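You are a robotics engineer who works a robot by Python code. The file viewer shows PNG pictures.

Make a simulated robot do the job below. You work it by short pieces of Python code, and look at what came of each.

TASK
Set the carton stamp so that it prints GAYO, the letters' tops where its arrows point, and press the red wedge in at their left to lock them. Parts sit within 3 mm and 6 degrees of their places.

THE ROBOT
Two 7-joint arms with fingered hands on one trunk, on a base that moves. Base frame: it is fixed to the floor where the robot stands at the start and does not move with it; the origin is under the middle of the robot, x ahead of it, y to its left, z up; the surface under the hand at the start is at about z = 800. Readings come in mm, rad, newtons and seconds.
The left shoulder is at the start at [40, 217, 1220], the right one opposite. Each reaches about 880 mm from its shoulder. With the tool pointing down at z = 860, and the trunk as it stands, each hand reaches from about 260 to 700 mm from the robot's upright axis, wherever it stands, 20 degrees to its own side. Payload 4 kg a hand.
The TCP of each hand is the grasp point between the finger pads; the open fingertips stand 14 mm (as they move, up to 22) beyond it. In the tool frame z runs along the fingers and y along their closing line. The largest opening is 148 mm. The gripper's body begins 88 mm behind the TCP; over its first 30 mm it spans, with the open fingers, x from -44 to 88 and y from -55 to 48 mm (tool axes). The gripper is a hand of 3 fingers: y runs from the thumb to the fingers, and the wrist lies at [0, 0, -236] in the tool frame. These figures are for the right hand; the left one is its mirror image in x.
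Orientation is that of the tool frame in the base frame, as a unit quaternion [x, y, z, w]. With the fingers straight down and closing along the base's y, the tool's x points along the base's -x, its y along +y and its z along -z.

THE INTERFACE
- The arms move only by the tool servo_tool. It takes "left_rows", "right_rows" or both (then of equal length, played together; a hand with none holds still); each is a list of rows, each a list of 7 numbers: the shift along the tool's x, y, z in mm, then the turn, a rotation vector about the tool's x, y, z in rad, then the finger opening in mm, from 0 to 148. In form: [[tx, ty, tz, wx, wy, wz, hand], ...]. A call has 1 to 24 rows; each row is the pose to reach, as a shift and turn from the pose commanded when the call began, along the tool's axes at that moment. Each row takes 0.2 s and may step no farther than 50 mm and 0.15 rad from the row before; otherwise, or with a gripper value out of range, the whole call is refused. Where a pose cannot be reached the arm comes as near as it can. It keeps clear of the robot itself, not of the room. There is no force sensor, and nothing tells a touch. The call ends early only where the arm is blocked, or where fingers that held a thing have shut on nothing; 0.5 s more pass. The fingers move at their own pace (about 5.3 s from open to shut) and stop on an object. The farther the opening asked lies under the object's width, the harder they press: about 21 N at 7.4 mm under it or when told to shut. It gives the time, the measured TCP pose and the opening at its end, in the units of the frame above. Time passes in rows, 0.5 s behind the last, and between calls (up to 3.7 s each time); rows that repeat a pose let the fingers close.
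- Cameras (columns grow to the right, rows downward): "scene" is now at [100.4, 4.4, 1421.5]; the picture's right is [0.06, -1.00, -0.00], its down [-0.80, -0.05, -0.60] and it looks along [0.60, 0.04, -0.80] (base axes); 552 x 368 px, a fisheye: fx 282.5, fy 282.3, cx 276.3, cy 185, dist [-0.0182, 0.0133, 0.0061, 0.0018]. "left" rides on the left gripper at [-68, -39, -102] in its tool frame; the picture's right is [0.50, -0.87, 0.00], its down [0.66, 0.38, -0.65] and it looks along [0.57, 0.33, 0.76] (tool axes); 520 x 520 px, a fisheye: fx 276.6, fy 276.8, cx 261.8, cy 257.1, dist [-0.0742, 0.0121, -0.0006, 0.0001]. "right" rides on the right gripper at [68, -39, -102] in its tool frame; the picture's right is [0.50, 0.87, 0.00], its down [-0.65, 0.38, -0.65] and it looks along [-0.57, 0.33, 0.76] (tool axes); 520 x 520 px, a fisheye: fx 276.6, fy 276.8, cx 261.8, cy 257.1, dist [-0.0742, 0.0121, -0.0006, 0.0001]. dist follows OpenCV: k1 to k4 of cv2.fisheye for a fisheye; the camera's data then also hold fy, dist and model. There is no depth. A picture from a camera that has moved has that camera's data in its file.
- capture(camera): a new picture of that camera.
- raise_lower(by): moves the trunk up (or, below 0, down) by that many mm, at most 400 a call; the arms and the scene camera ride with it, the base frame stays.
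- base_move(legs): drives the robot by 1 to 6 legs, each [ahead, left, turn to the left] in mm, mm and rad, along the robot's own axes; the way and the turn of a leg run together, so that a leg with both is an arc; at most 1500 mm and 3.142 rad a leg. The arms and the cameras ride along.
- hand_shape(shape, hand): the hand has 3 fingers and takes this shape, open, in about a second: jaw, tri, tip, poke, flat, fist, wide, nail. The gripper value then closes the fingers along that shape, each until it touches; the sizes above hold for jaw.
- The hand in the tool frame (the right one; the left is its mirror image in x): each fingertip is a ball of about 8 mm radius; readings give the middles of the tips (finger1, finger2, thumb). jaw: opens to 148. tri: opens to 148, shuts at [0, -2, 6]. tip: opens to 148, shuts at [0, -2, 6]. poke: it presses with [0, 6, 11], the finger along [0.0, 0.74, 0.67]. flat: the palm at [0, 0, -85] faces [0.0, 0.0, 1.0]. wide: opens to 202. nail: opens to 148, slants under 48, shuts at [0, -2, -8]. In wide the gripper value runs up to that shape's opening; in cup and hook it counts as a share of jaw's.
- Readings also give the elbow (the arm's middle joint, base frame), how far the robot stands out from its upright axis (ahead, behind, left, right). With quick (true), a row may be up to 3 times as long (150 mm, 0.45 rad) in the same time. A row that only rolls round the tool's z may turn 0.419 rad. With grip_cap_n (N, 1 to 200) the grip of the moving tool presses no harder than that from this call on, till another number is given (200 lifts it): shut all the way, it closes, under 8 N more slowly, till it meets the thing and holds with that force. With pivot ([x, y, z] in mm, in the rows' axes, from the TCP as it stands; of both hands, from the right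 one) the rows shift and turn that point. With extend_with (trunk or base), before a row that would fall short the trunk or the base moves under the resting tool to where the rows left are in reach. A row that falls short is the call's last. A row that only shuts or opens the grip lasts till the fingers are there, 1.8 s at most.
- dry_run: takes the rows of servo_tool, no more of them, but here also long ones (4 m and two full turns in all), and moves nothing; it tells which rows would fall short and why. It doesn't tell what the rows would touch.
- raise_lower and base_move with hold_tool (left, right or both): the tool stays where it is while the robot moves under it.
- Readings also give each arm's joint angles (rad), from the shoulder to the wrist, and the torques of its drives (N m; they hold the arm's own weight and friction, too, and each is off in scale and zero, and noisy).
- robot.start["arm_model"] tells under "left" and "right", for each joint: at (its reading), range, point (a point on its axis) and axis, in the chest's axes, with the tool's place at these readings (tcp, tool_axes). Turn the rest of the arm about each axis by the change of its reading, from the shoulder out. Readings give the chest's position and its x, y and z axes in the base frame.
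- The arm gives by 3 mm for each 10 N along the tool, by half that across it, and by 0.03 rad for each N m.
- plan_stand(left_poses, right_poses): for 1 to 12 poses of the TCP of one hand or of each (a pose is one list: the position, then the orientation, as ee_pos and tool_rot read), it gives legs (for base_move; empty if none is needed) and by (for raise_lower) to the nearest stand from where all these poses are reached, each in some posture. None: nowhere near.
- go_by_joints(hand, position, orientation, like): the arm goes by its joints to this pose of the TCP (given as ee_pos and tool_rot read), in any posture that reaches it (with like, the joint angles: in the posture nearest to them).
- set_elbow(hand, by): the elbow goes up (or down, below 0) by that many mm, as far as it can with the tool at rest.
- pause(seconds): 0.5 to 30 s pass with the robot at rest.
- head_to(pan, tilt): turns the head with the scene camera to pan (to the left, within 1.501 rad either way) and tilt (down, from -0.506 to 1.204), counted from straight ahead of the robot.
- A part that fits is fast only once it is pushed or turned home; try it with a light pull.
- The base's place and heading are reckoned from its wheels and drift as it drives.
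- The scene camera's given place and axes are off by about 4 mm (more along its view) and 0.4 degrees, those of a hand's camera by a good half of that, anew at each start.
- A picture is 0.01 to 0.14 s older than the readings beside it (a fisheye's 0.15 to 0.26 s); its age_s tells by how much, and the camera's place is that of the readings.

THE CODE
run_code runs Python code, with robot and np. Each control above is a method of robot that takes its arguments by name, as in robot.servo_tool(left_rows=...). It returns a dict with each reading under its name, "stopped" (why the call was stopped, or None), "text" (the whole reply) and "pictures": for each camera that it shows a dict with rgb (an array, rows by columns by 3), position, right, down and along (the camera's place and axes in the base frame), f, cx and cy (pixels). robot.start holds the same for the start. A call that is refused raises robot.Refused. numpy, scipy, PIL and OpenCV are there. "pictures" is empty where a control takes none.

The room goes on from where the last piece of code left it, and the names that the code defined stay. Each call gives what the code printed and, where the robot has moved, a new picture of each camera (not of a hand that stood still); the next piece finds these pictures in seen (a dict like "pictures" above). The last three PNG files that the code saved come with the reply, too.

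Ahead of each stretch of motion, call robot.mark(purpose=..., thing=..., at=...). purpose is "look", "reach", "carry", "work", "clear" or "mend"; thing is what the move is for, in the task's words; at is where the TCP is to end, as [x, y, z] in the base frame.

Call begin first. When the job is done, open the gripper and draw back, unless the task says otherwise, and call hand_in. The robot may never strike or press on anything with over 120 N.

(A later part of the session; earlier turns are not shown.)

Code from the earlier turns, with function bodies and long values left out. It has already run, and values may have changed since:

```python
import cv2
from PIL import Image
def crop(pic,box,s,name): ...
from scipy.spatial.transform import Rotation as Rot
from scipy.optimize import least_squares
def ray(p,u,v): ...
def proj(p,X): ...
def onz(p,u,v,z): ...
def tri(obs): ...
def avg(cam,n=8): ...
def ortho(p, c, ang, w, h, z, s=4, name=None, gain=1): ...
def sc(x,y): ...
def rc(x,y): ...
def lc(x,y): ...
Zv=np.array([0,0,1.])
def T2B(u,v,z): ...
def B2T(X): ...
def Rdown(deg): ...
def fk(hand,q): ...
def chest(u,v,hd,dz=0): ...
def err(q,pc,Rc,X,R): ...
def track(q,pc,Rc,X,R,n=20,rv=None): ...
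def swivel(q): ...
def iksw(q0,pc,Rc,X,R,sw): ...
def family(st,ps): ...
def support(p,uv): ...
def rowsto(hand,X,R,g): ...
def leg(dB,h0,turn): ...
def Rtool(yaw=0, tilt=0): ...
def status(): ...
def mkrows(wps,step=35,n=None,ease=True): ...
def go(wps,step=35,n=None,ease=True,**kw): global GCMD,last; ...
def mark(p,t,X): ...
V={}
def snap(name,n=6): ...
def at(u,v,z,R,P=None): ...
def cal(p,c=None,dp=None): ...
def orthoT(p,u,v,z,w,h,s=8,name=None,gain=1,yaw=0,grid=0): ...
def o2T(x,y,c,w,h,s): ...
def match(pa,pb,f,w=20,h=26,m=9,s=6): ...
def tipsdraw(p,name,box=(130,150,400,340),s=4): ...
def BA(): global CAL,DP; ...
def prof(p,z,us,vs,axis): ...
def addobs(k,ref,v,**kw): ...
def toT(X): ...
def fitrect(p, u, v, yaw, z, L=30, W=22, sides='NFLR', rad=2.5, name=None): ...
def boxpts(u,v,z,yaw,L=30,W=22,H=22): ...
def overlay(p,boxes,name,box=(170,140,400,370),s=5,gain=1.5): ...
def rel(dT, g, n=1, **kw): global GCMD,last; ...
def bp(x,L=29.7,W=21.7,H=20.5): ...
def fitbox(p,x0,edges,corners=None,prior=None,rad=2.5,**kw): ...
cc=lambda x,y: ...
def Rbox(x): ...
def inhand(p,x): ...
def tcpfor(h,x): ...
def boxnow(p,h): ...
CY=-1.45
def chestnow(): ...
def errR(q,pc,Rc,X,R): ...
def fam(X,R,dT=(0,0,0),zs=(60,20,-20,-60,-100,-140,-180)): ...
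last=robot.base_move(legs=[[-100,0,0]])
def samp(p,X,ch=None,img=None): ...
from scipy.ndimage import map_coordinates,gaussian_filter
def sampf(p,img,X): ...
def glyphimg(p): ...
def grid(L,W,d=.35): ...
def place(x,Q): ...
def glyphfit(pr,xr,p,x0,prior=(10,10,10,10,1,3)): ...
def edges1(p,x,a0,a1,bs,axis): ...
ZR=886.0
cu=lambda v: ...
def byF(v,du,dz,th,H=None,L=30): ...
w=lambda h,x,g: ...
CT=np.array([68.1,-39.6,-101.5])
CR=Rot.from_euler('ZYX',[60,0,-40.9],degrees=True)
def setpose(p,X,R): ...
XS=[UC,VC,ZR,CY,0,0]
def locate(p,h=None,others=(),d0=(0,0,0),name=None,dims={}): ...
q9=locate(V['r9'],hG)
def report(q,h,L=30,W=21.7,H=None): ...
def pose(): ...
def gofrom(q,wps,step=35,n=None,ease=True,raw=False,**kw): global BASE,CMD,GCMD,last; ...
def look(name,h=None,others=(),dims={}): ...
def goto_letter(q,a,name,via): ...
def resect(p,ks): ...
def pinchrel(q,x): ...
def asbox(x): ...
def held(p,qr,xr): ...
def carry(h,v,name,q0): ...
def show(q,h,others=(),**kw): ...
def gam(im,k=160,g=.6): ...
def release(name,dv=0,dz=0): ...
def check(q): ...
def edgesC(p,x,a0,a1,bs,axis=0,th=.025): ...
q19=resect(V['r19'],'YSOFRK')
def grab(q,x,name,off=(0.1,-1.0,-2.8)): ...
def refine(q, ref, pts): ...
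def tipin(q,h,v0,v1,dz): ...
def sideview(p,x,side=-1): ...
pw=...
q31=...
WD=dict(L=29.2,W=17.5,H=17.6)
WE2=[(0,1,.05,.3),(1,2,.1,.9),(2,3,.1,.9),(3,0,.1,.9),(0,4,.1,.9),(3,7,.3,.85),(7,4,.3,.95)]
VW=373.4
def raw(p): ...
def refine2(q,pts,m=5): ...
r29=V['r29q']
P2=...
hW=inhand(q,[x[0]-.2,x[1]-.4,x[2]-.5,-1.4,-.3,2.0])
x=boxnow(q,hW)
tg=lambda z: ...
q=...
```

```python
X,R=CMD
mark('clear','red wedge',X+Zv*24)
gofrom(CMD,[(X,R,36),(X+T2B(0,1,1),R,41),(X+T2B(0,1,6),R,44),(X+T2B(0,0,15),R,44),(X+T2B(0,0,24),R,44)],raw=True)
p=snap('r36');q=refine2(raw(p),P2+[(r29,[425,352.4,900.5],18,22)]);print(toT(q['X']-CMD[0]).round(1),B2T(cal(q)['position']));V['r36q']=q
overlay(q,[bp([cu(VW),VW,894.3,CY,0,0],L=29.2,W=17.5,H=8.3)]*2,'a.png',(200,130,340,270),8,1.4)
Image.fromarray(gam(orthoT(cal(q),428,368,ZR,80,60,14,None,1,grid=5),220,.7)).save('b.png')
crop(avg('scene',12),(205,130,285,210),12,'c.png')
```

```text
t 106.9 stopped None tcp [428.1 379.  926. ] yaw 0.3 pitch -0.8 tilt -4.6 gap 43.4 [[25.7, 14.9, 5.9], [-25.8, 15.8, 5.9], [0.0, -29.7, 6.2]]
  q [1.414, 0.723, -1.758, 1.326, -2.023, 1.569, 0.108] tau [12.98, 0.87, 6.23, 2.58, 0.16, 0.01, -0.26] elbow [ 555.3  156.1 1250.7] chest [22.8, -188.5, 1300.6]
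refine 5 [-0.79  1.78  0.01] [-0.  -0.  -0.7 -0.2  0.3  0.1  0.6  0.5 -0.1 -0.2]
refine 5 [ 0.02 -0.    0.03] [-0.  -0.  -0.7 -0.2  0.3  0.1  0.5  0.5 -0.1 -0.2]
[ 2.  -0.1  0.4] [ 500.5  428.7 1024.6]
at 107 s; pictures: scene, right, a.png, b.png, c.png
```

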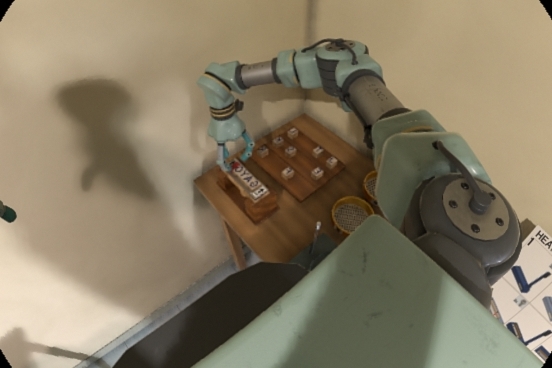

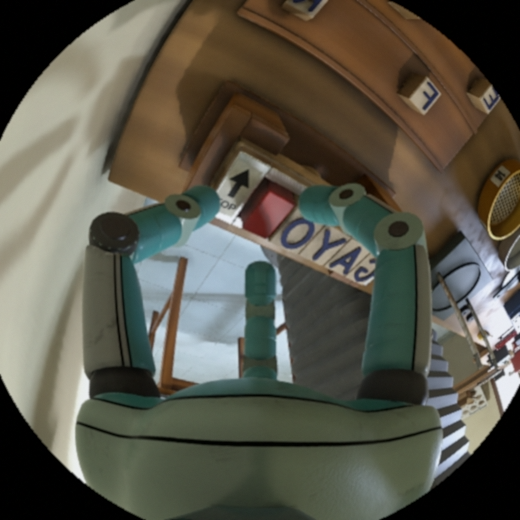

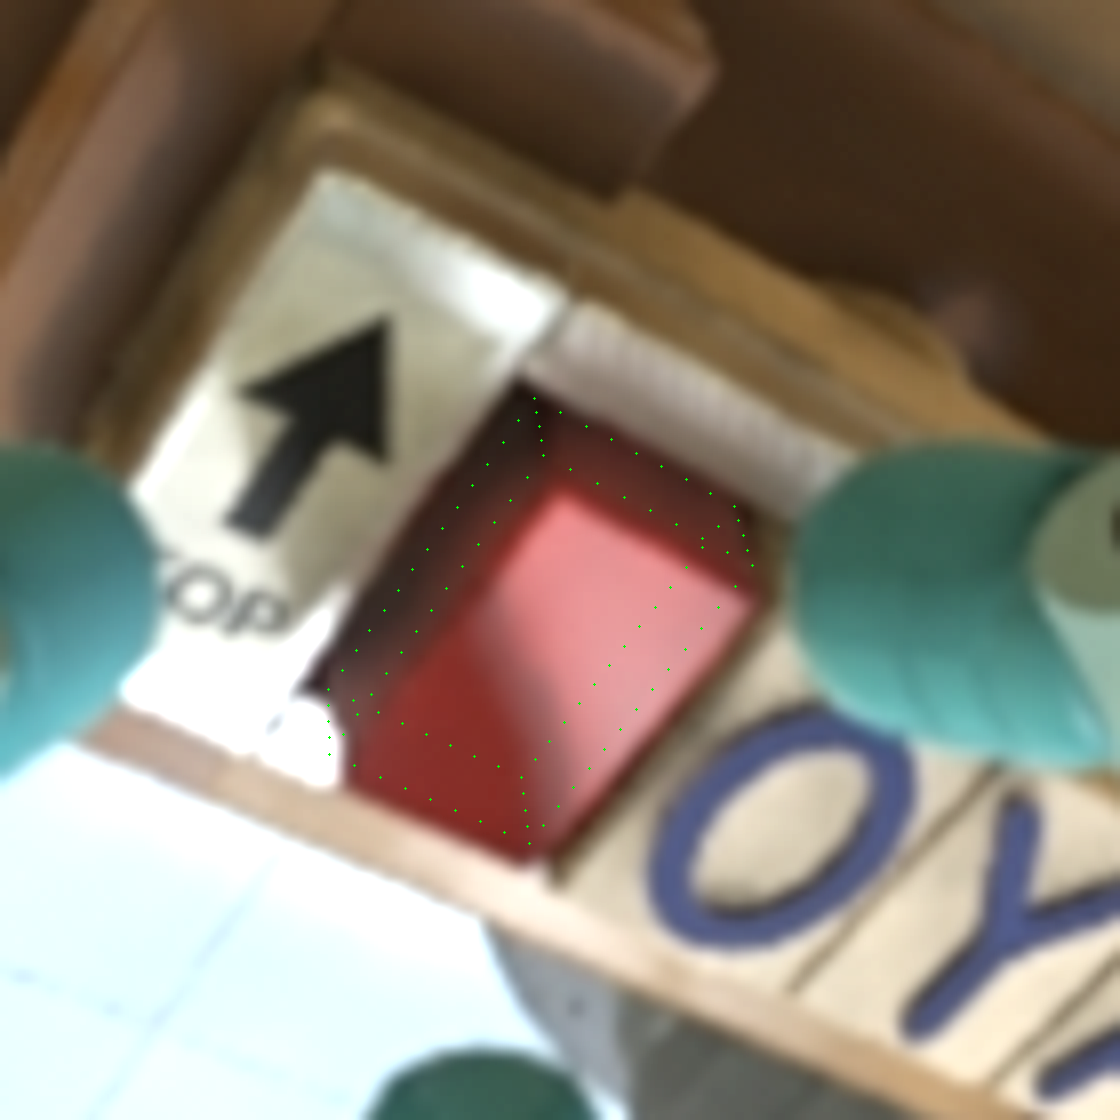

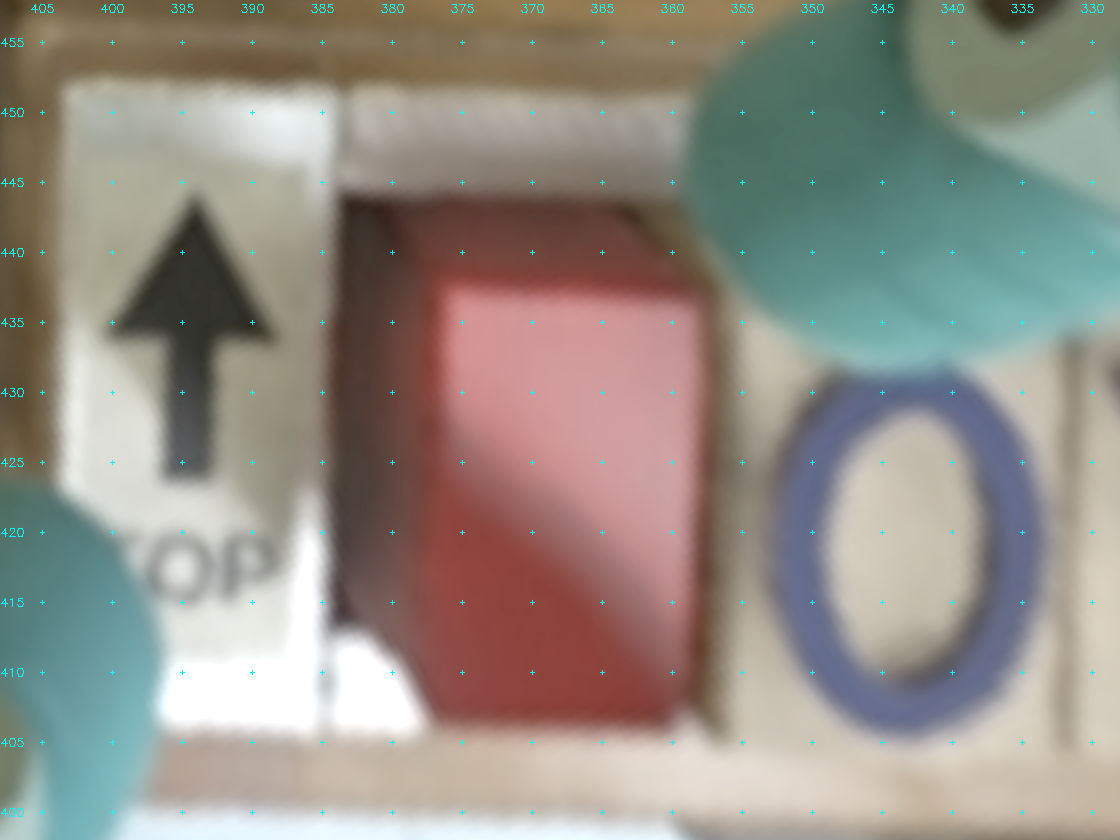

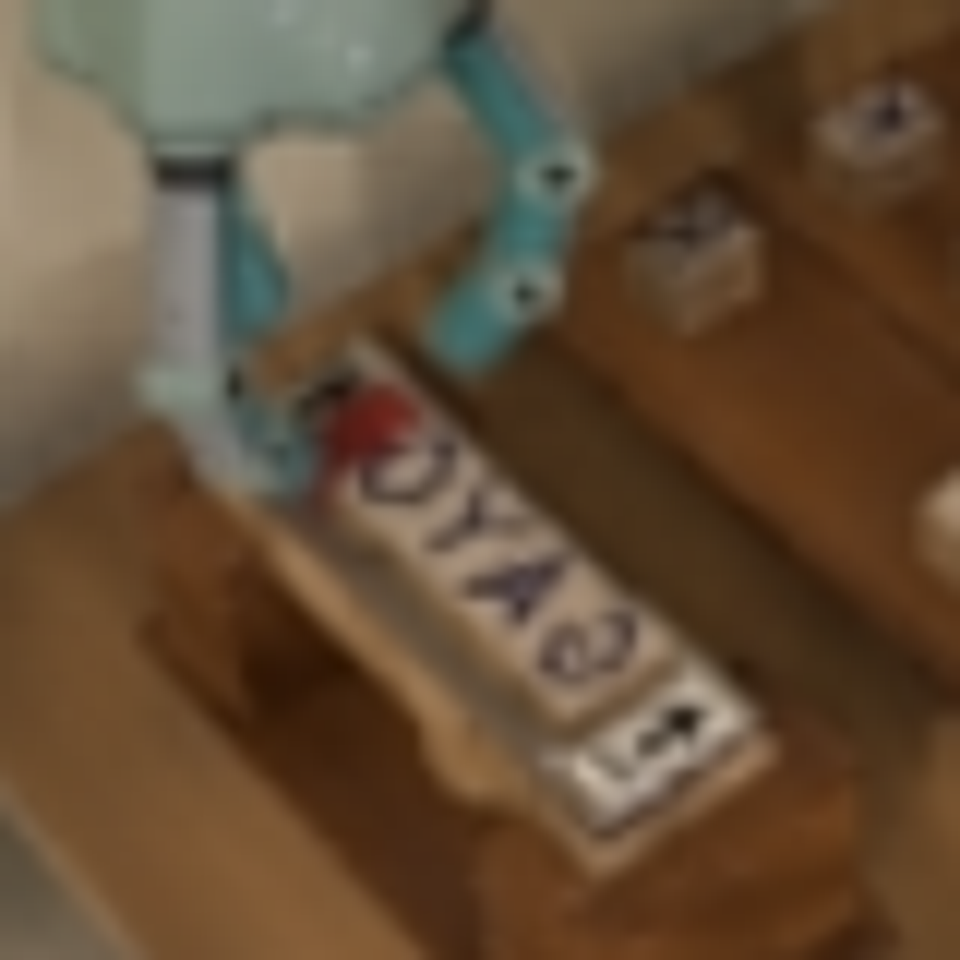

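```python
R=q['R'];PF=np.array([0,4,6.])
Xp=at(cu(374),374.2,912,R,PF)
mark('work','red wedge',Xp-Zv*8)
gofrom(q,[(q['X']+(Xp-q['X'])*np.array([s,s,s**3]),R,0) for s in np.linspace(0,1,9)[1:]],raw=True,grip_cap_n=200)
p=snap('r37');q=refine2(raw(p),[(r29,[438.5,394.3,ZR+.2],14,12)]+P2[1:]);print(toT(q['X']-CMD[0]).round(1))
for t in p['tips']: print(B2T(q['X']+q['R'].apply(t)))
tau0=np.array(last['right_joint torques']);tipsdraw(q,'a.png',(170,130,370,310),5)
crop(avg('scene',12),(205,130,285,210),12,'c.png')
```

```text
t 110.3 stopped None tcp [427.4 376.9 919. ] yaw 0.3 pitch -0.8 tilt -4.6 gap 0.0 [[6.5, 4.8, 6.3], [-7.2, 4.9, 7.4], [0.3, -6.3, 5.8]]
  q [1.401, 0.724, -1.756, 1.333, -2.028, 1.557, 0.12] tau [12.68, 1.04, 6.31, 3.01, 0.13, -0.1, -0.25] elbow [ 553.6  157.1 1245.4] chest [22.8, -188.6, 1300.7]
refine 2 [-0.4   2.54  1.3 ] [-0.2 -0.3  0.2  0.7]
refine 2 [ 0.01 -0.03  0.04] [-0.1 -0.3  0.1  0.8]
[-0.6 -0.2  1.7]
[434.4 373.2 913.4]
[420.7 372.9 912.5]
[428.1 384.2 913. ]
at 110 s; pictures: scene, right, a.png, c.png
```

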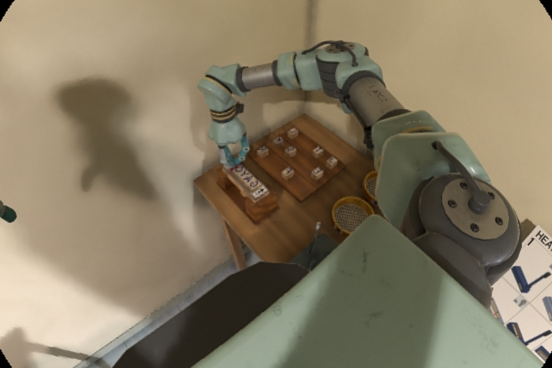

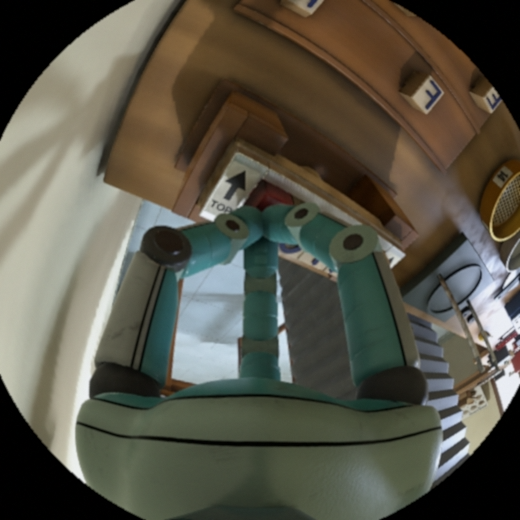

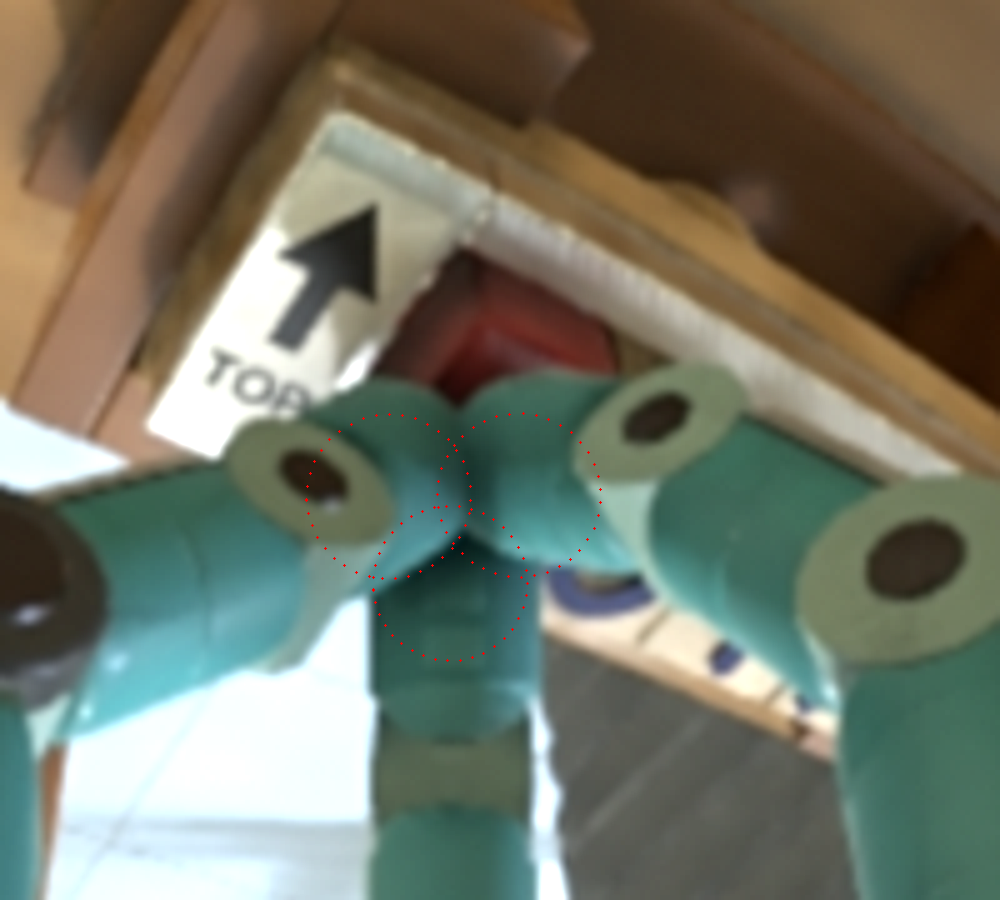

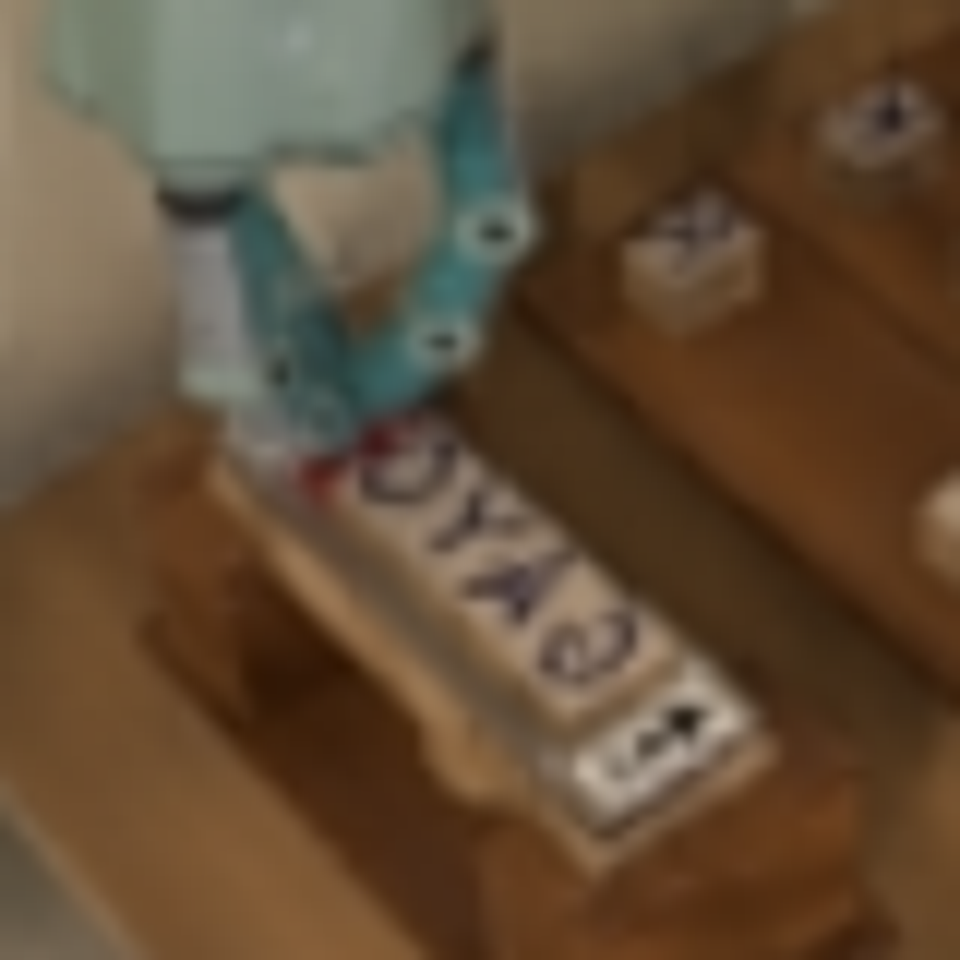

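```python
def force():
    qq=np.array(last['right_joint angles']);pc,Rc=chestnow()
    J=np.stack([Rc@(fk('right',qq+1e-4*np.eye(7)[i])[0]-fk('right',qq)[0])/1e-4/1000 for i in range(7)])
    wt=np.array([1,1,1,1,4,4,4.]);dt=np.array(last['right_joint torques'])-tau0
    print('force of the hand',toT(np.linalg.lstsq(J*wt[:,None],dt*wt,rcond=None)[0]).round(1))
X,R=q['X'],q['R'];XH=X+T2B(.8,1.3,0)
gofrom(q,[(XH-Zv*d,R,0) for d in (2,4,6,8,10,12,14)],raw=True);force()
def peek(name):
    p=snap(name);q=refine2(raw(p),[(r29,[438.5,394.3,ZR+.2],14,12),P2[3]]);print(toT(q['X']-CMD[0]).round(1))
    for t in p['tips']: print(B2T(q['X']+q['R'].apply(t)))
    tipsdraw(q,'a.png',(170,130,370,310),5);crop(avg('scene',12),(205,130,285,210),12,'c.png');return q
q=peek('r38')
```

```text
t 112.3 stopped None tcp [427.5 380.4 913.4] yaw 0.3 pitch -0.9 tilt -4.4 gap 1.5 [[6.2, 4.8, 5.2], [-7.3, 4.5, 4.9], [1.1, -6.4, 5.3]]
  q [1.388, 0.709, -1.752, 1.297, -2.025, 1.543, 0.106] tau [6.1, 0.29, 2.59, 3.44, 0.2, -0.65, -0.21] elbow [ 549.7  158.5 1240.7] chest [19.5, -189.8, 1299.8]
force of the hand [ -1.5   1.1 -14.3]
refine 2 [0.02 2.13 1.09] [-0.2 -0.3  0.2  0.9]
refine 2 [ 0.04 -0.02  0.09] [-0.1 -0.3  0.1  0.9]
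[-0.5  2.2  8. ]
[434.4 376.8 908.5]
[420.9 377.1 908.9]
[429.3 388.  907.6]
at 112 s; pictures: scene, right, a.png, c.png
```

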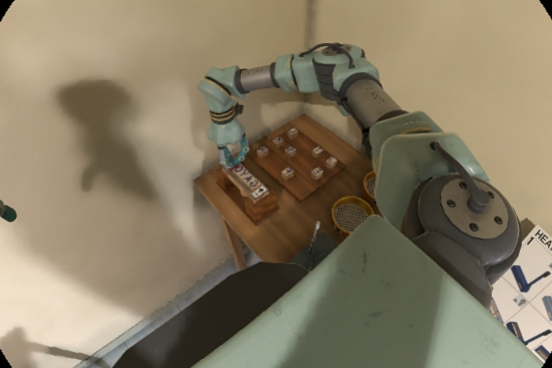

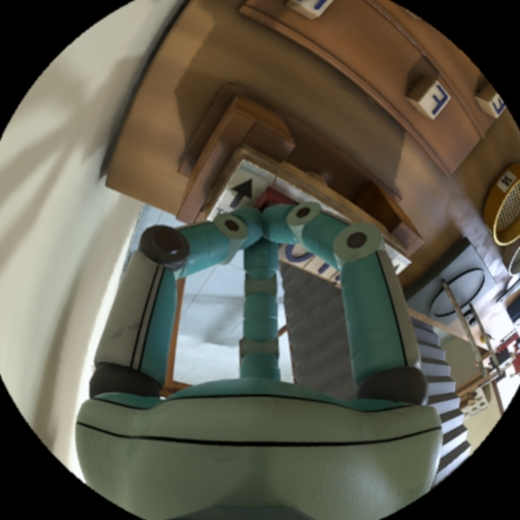

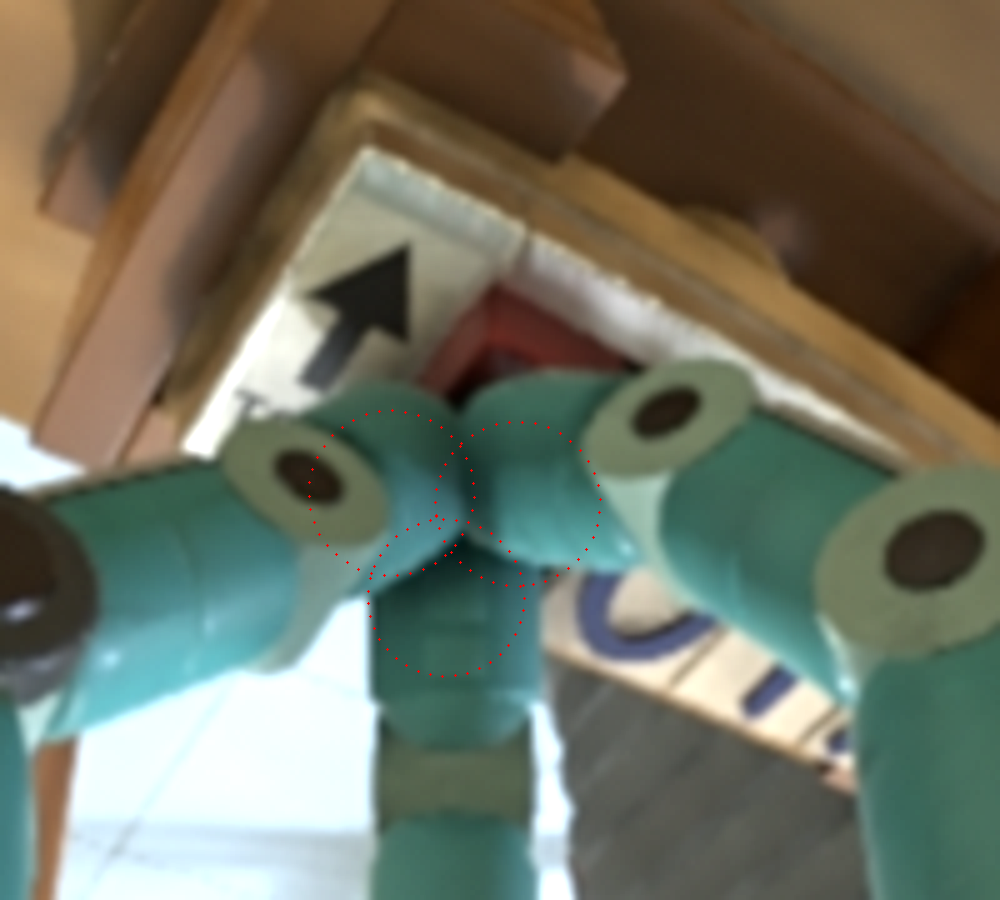

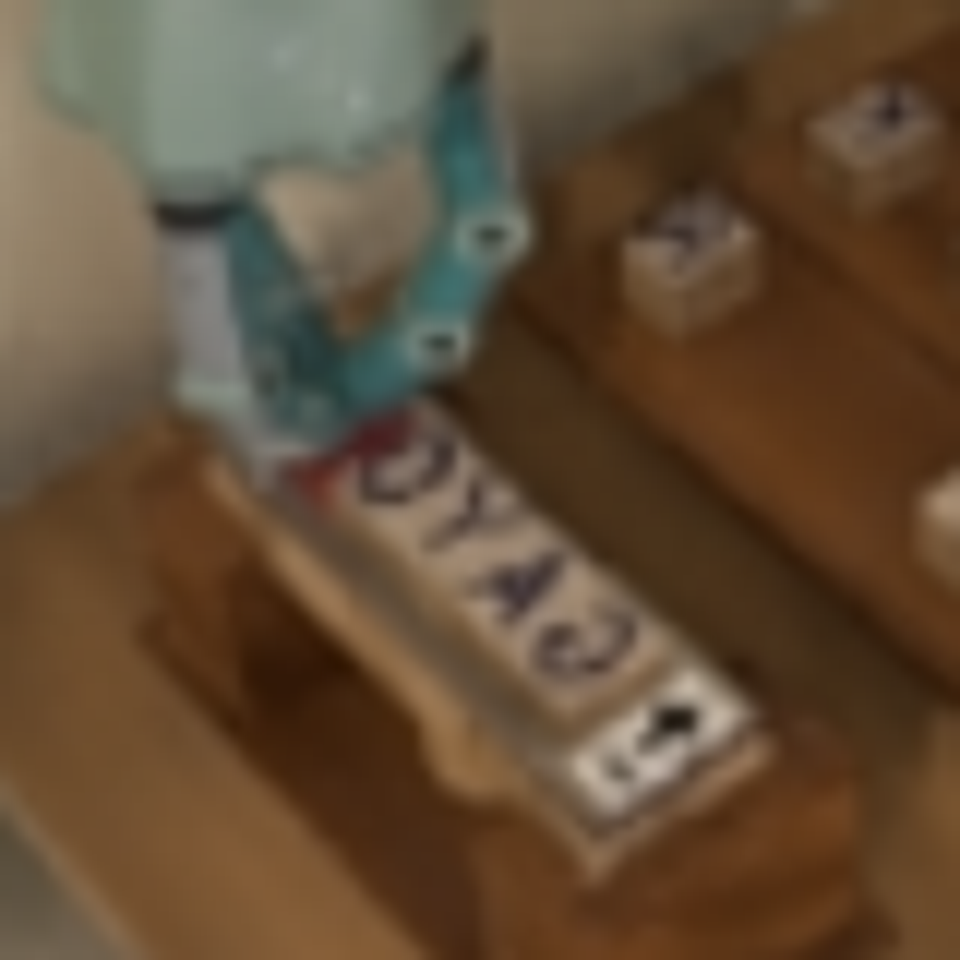

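```python
V['r38q']=q;V['r37q']=refine2(raw(V['r37']),[(r29,[438.5,394.3,ZR+.2],14,12),P2[3]])
def corner(ks,name='a.png'):
    Image.fromarray(np.vstack([gam(orthoT(cal(V[k]),439,377,ZR,56,26,18,None,1,grid=5),170,.7) for k in ks])).save(name)
    for k in ks: print(k,B2T(cal(V[k])['position']))
corner(['r36q','r37q','r38q'])
```

```text
refine 2 [-0.4   2.54  1.3 ] [-0.2 -0.3  0.2  0.7]
refine 2 [ 0.01 -0.03  0.04] [-0.1 -0.3  0.1  0.8]
r36q [ 500.5  428.7 1024.6]
r37q [ 499.7  426.3 1019.1]
r38q [ 500.   429.2 1013.5]
at 112 s; pictures: a.png
```

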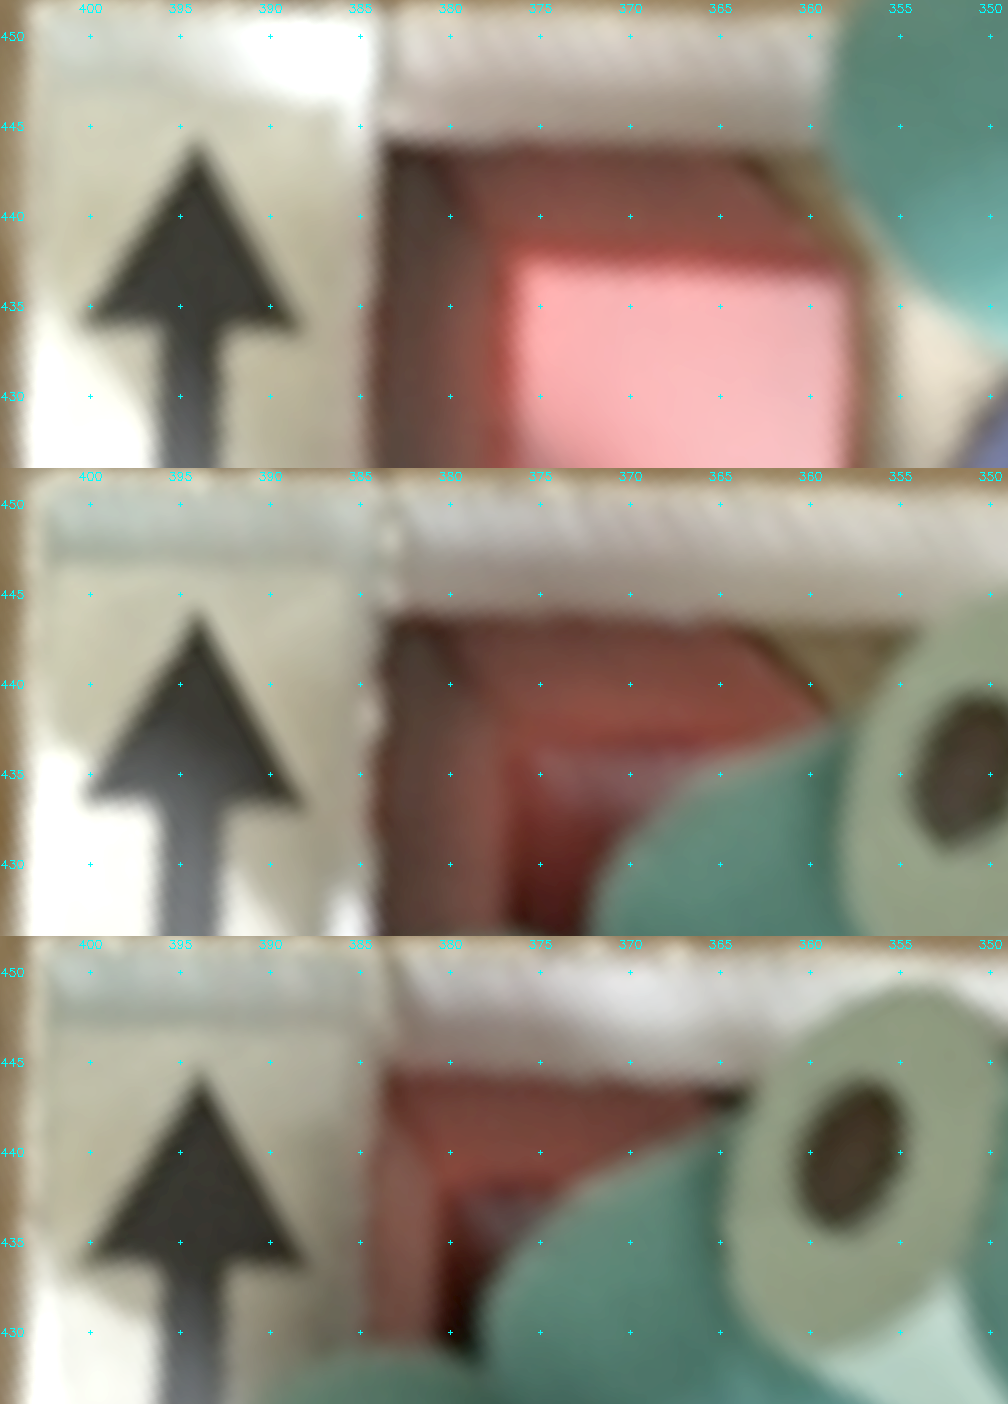

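```python
X,R=CMD
mark('mend','red wedge',X+T2B(0,-4,3))
gofrom(CMD,[(X+T2B(0,-1.2,2),R,0),(X+T2B(0,-2.6,3),R,0),(X+T2B(0,-4,3),R,0)],raw=True);force()
q=peek('r39');V['r39q']=q;corner(['r38q','r39q'],'b.png')
```

```text
t 113.5 stopped None tcp [427.7 377.9 913. ] yaw 0.3 pitch -1.0 tilt -4.1 gap 1.2 [[5.7, 4.2, 4.2], [-5.3, 4.5, 4.1], [0.7, -4.8, 5.2]]
  q [1.388, 0.723, -1.752, 1.326, -2.033, 1.538, 0.126] tau [7.63, 1.89, 3.27, 4.06, 0.54, 0.35, -0.23] elbow [ 551.7  157.2 1241.2] chest [21.9, -188.9, 1300.7]
force of the hand [-0.1 -3.2 -7.7]
refine 2 [0.14 1.52 1.12] [-0.2 -0.3  0.2  0.9]
refine 2 [-0.03 -0.05 -0.04] [-0.1 -0.3  0.1  0.8]
[-0.5  3.3  4.8]
[433.9 374.6 909.2]
[422.9 374.2 909.5]
[428.8 383.5 907.6]
r38q [ 500.   429.2 1013.5]
r39q [ 500.   425.9 1013.4]
at 114 s; pictures: scene, a.png, c.png, b.png
```

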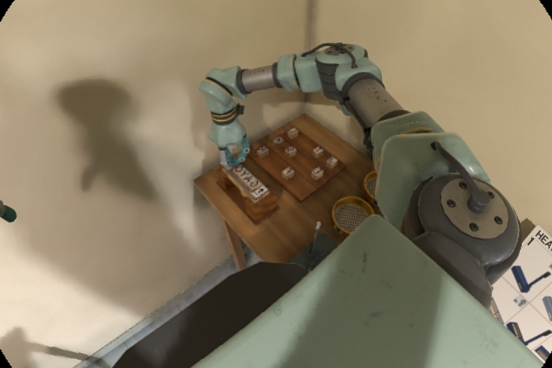

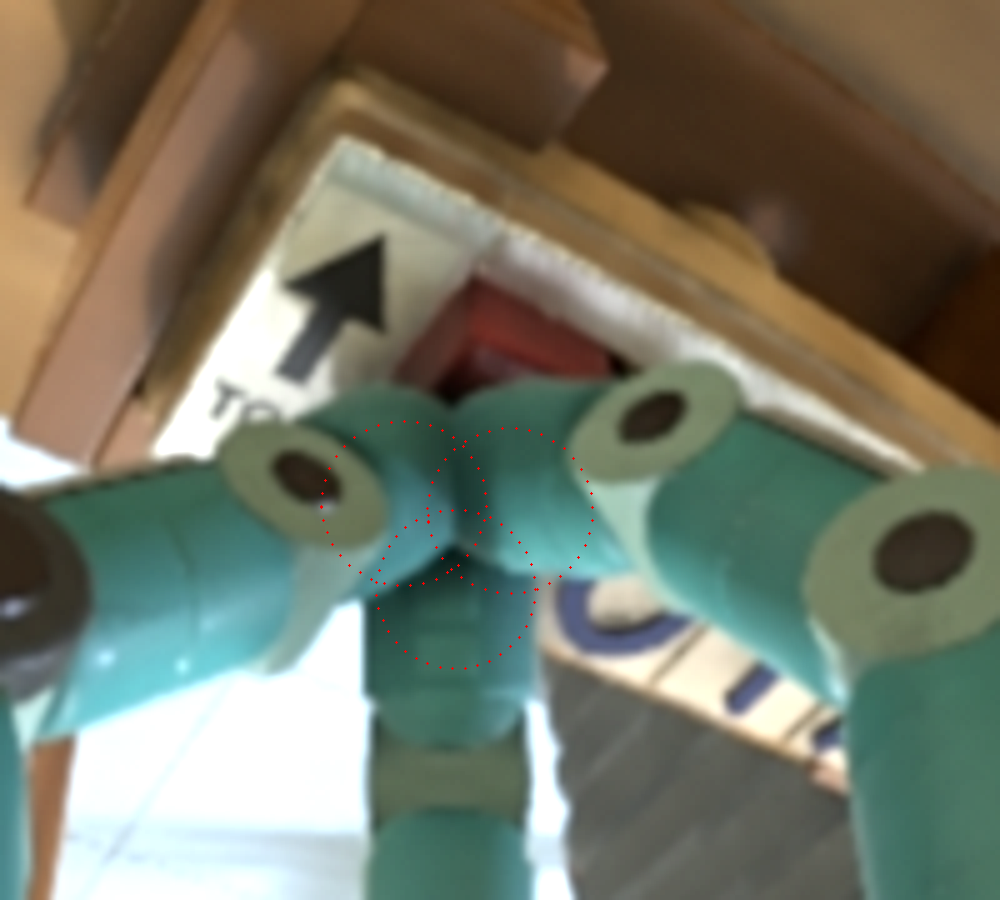

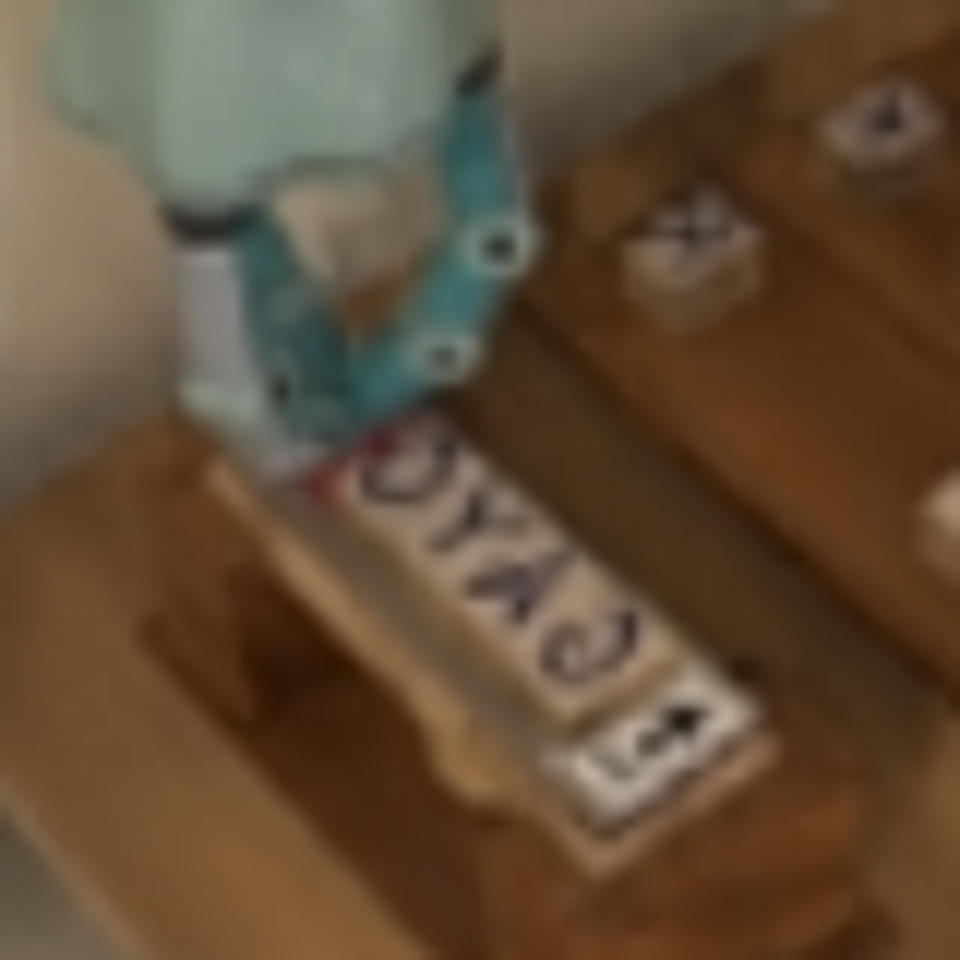

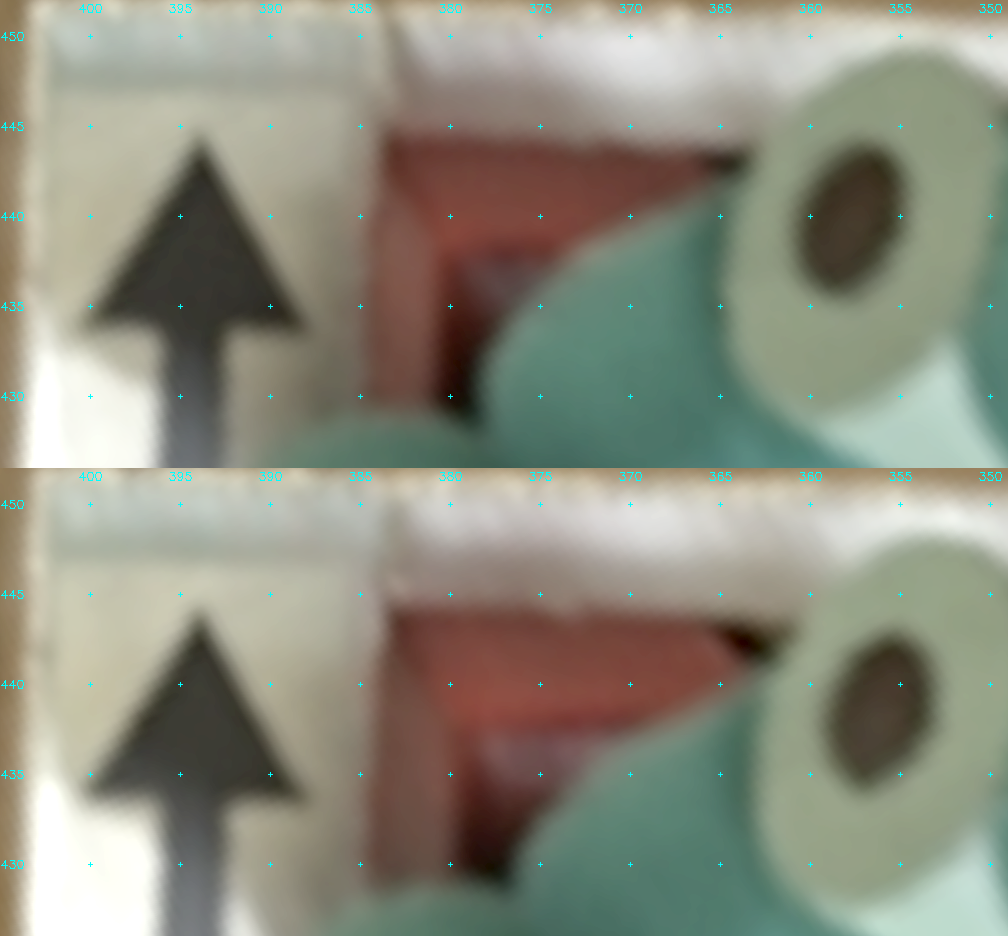

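```python
X,R=CMD
mark('work','red wedge',X+T2B(0,-.6,-9))
gofrom(CMD,[(X+T2B(0,-.6,-9)*s,R,0) for s in (.25,.5,.75,1)],raw=True);force()
q=peek('r40');V['r40q']=q;corner(['r39q','r40q'],'b.png')
```

```text
t 114.6 stopped None tcp [426.9 377.6 914.3] yaw 0.2 pitch -1.0 tilt -3.6 gap 0.0 [[4.6, 4.5, 4.4], [-4.7, 4.1, 5.1], [-0.2, -4.8, 6.2]]
  q [1.384, 0.721, -1.749, 1.321, -2.035, 1.532, 0.127] tau [1.56, -0.42, -0.6, 3.75, 0.71, 0.1, -0.3] elbow [ 555.6  156.3 1238.9] chest [19.6, -189.5, 1300.2]
force of the hand [ -2.2  -2.7 -21.1]
refine 2 [0.38 2.03 0.82] [-0.2 -0.3  0.2  0.9]
refine 2 [0.04 0.08 0.12] [-0.1 -0.3  0.1  1. ]
[-0.5  5.  14.8]
[432.8 375.3 909.9]
[423.5 375.6 909.3]
[427.9 384.5 907.6]
r39q [ 500.   425.9 1013.4]
r40q [ 500.2  425.8 1014.7]
at 115 s; pictures: scene, a.png, c.png, b.png
```

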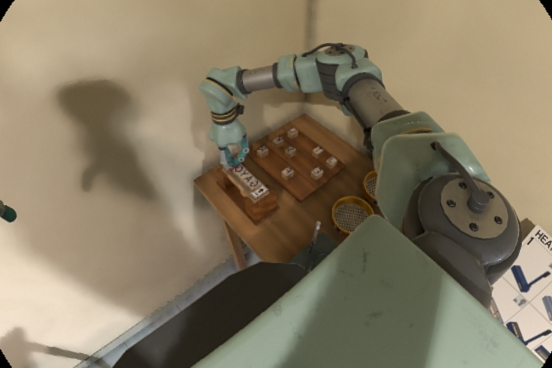

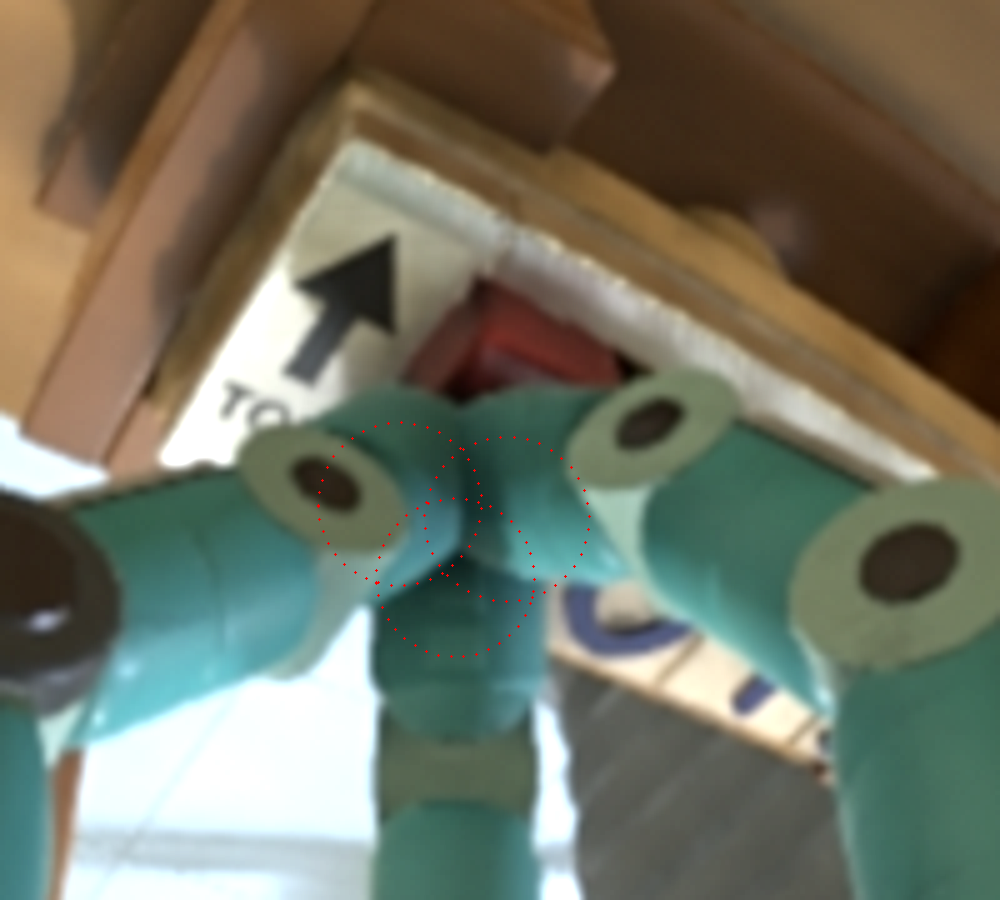

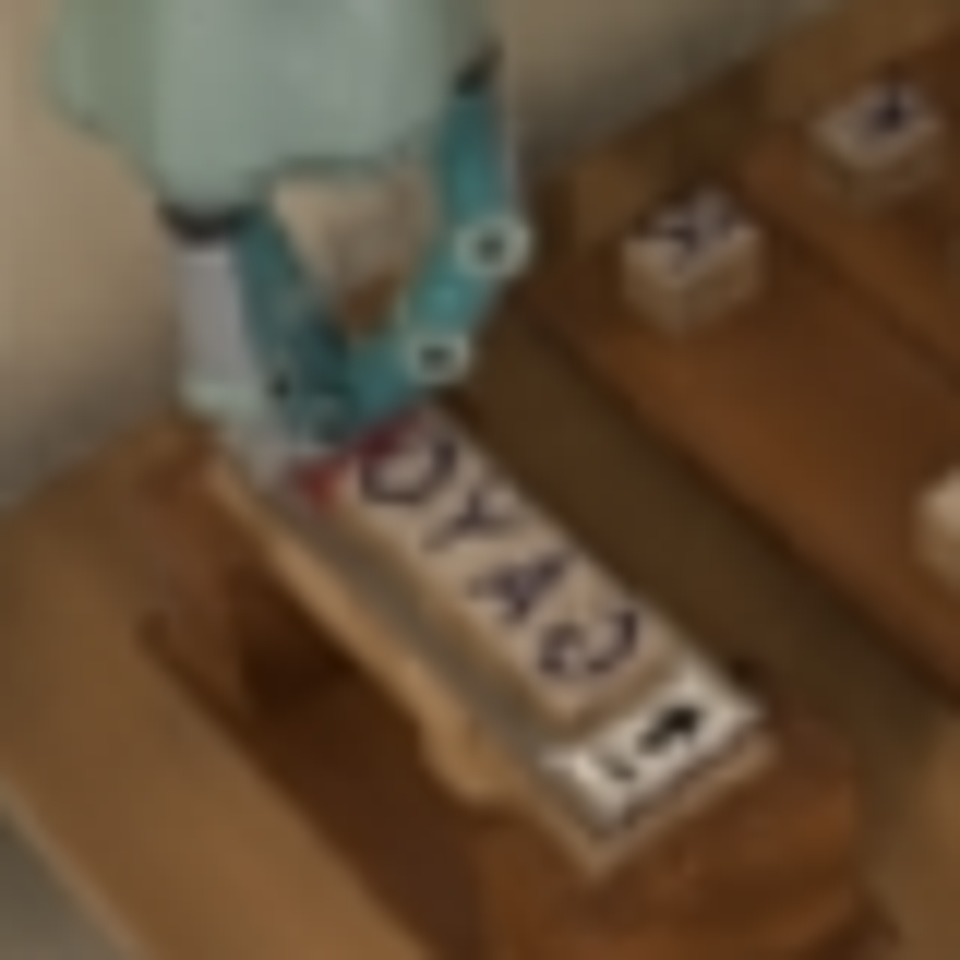

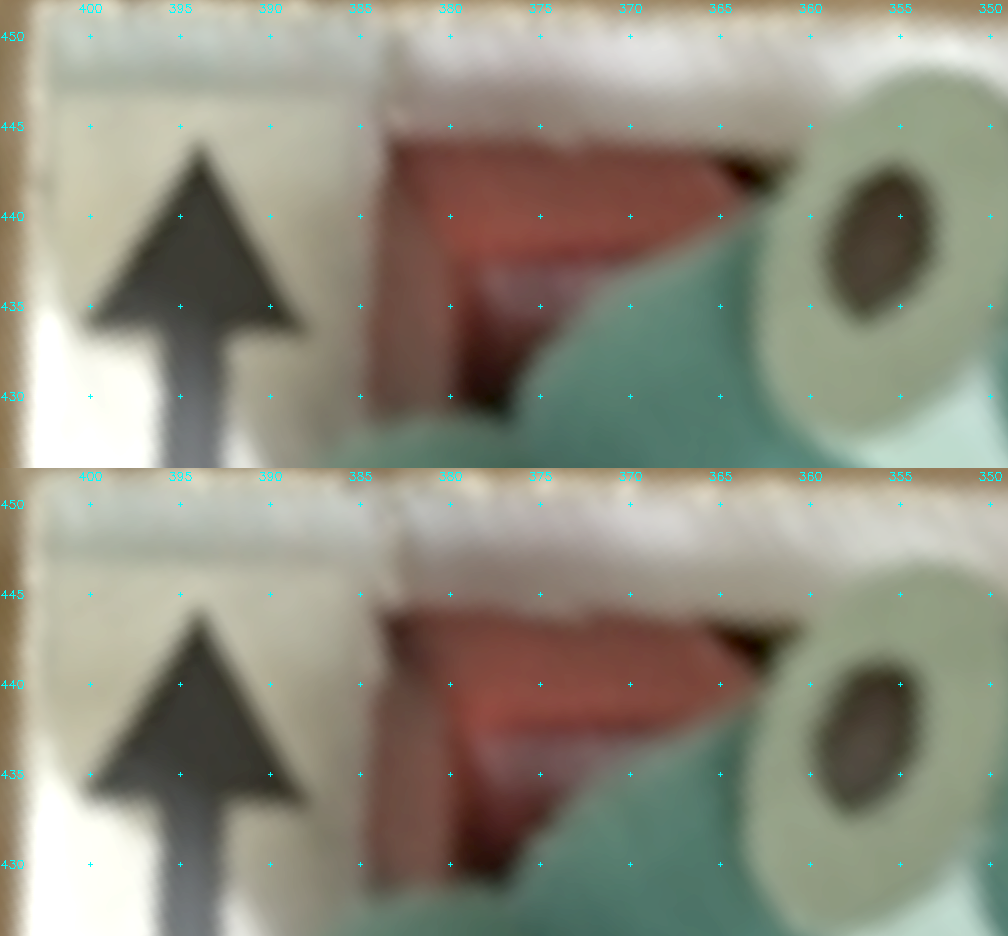

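```python
def redness(p):
    a=p['rgb'].astype(float);return (a[...,0]-a[...,1])/(a[...,0]+a[...,1]+8)
def silhouette(p,x,**kw):
    # outline points of the red blob along rays from its middle
    c=cal(p);B=proj(c,bp(x,**kw));m=B.mean(0);img=p['rgb'].astype(float);f=img[...,0]-1.45*img[...,1];out=[]
    hull=cv2.convexHull(B.astype(np.float32))
    for th in np.linspace(0,2*np.pi,90,endpoint=False):
        d=np.array([np.cos(th),np.sin(th)]);s=np.arange(0,60,.1)
        r0=s[np.argmax([cv2.pointPolygonTest(hull,tuple(map(float,m+t*d)),False)<0 for t in s])]
        s=np.arange(r0-4,r0+4,.1);Q=m+s[:,None]*d;g=map_coordinates(f,[Q[:,1],Q[:,0]],order=3)
        if g[0]<8 or g[-1]<-25: continue
        out.append(Q[np.argmin(gaussian_filter(np.gradient(g),4))])
    return np.array(out)
from scipy.spatial import ConvexHull
def sdist(B,Q):
    e=ConvexHull(B).equations;return (Q@e[:,:2].T+e[:,2]).max(1)
vs=[q31,pw,V['r2'],V['r1'],q19];x0s=[[370.7,158,818,25,0,0],[370.4,156.9,818,25,0,0],[372,155,818,25,0,0],[372,155,818,25,0,0],[371,155,818,25,0,0]]
Ss=[silhouette(p,np.array(x,float),L=29.5,W=17.7,H=18.5) for p,x in zip(vs,x0s)];print([len(s) for s in Ss])
for ztop in (817,819,821):
    def f(t):
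        return np.concatenate([sdist(proj(cal(p),bp([t[4+2*i],t[5+2*i],ztop,t[3],0,0],L=t[0],W=t[1],H=t[2])),S) for i,(p,S) in enumerate(zip(vs,Ss))])
    s=least_squares(f,np.r_[29.5,17.7,18.5,25,np.array(x0s)[:,:2].ravel()],loss='soft_l1',f_scale=.4)
    print(ztop,s.x.round(1),round(s.cost,1),np.sqrt(np.diag(np.linalg.inv(s.jac.T@s.jac)))[:3].round(1)*.4)
for k in ('r9','r12q','r16q','r18q','r24q','r29q'):
    p=q9 if k=='r9' else V[k];c=Rbox(XS).inv().apply(cal(p)['position']-T2B(*XS[:3])).round(1)
    print(k,c,edgesC(p,XS,-19,-6,np.arange(42,48,.2)))
```

```text
[74, 84, 90, 90, 54]
817 [ 29.1  17.1  19.1  26.3 370.8 158.  370.  156.7 372.2 155.2 372.6 154.6 373.5 154.9] 26.4 [0.12 0.08 0.24]
819 [ 28.7  16.8  18.9  26.3 371.5 159.3 370.6 157.8 373.4 156.8 372.4 154.9 375.3 156.2] 26.8 [0.12 0.08 0.24]
821 [ 28.3  16.5  18.6  26.3 372.2 160.7 371.1 158.9 374.6 158.4 372.2 155.2 377.1 157.6] 28.1 [0.12 0.08 0.24]
r9 [ 70.6 -45.8 147.3] [(-15.6, 0.37), (-10.35, 0.17), (-8.55, 0.04)]
r12q [ 71.2 -43.  153. ] [(-15.5, 0.34), (-10.65, 0.11)]
r16q [ 71.1 -19.2 129.6] [(-15.45, 0.37), (-9.75, 0.18), (-7.9, 0.04), (-6.35, 0.03)]
r18q [ 71.5 -22.4 157.4] [(-15.5, 0.37), (-10.65, 0.15), (-8.05, 0.03)]
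r24q [ 73.2  -3.8 157.2] [(-18.35, 0.09), (-15.45, 0.33), (-10.5, 0.14), (-8.45, 0.03), (-6.95, 0.03)]
r29q [ 70.3  17.9 157.6] [(-15.6, 0.43), (-10.6, 0.18), (-8.75, 0.03), (-7.95, 0.03), (-6.9, 0.04)]
at 115 s; pictures: none, as the robot has not moved
```

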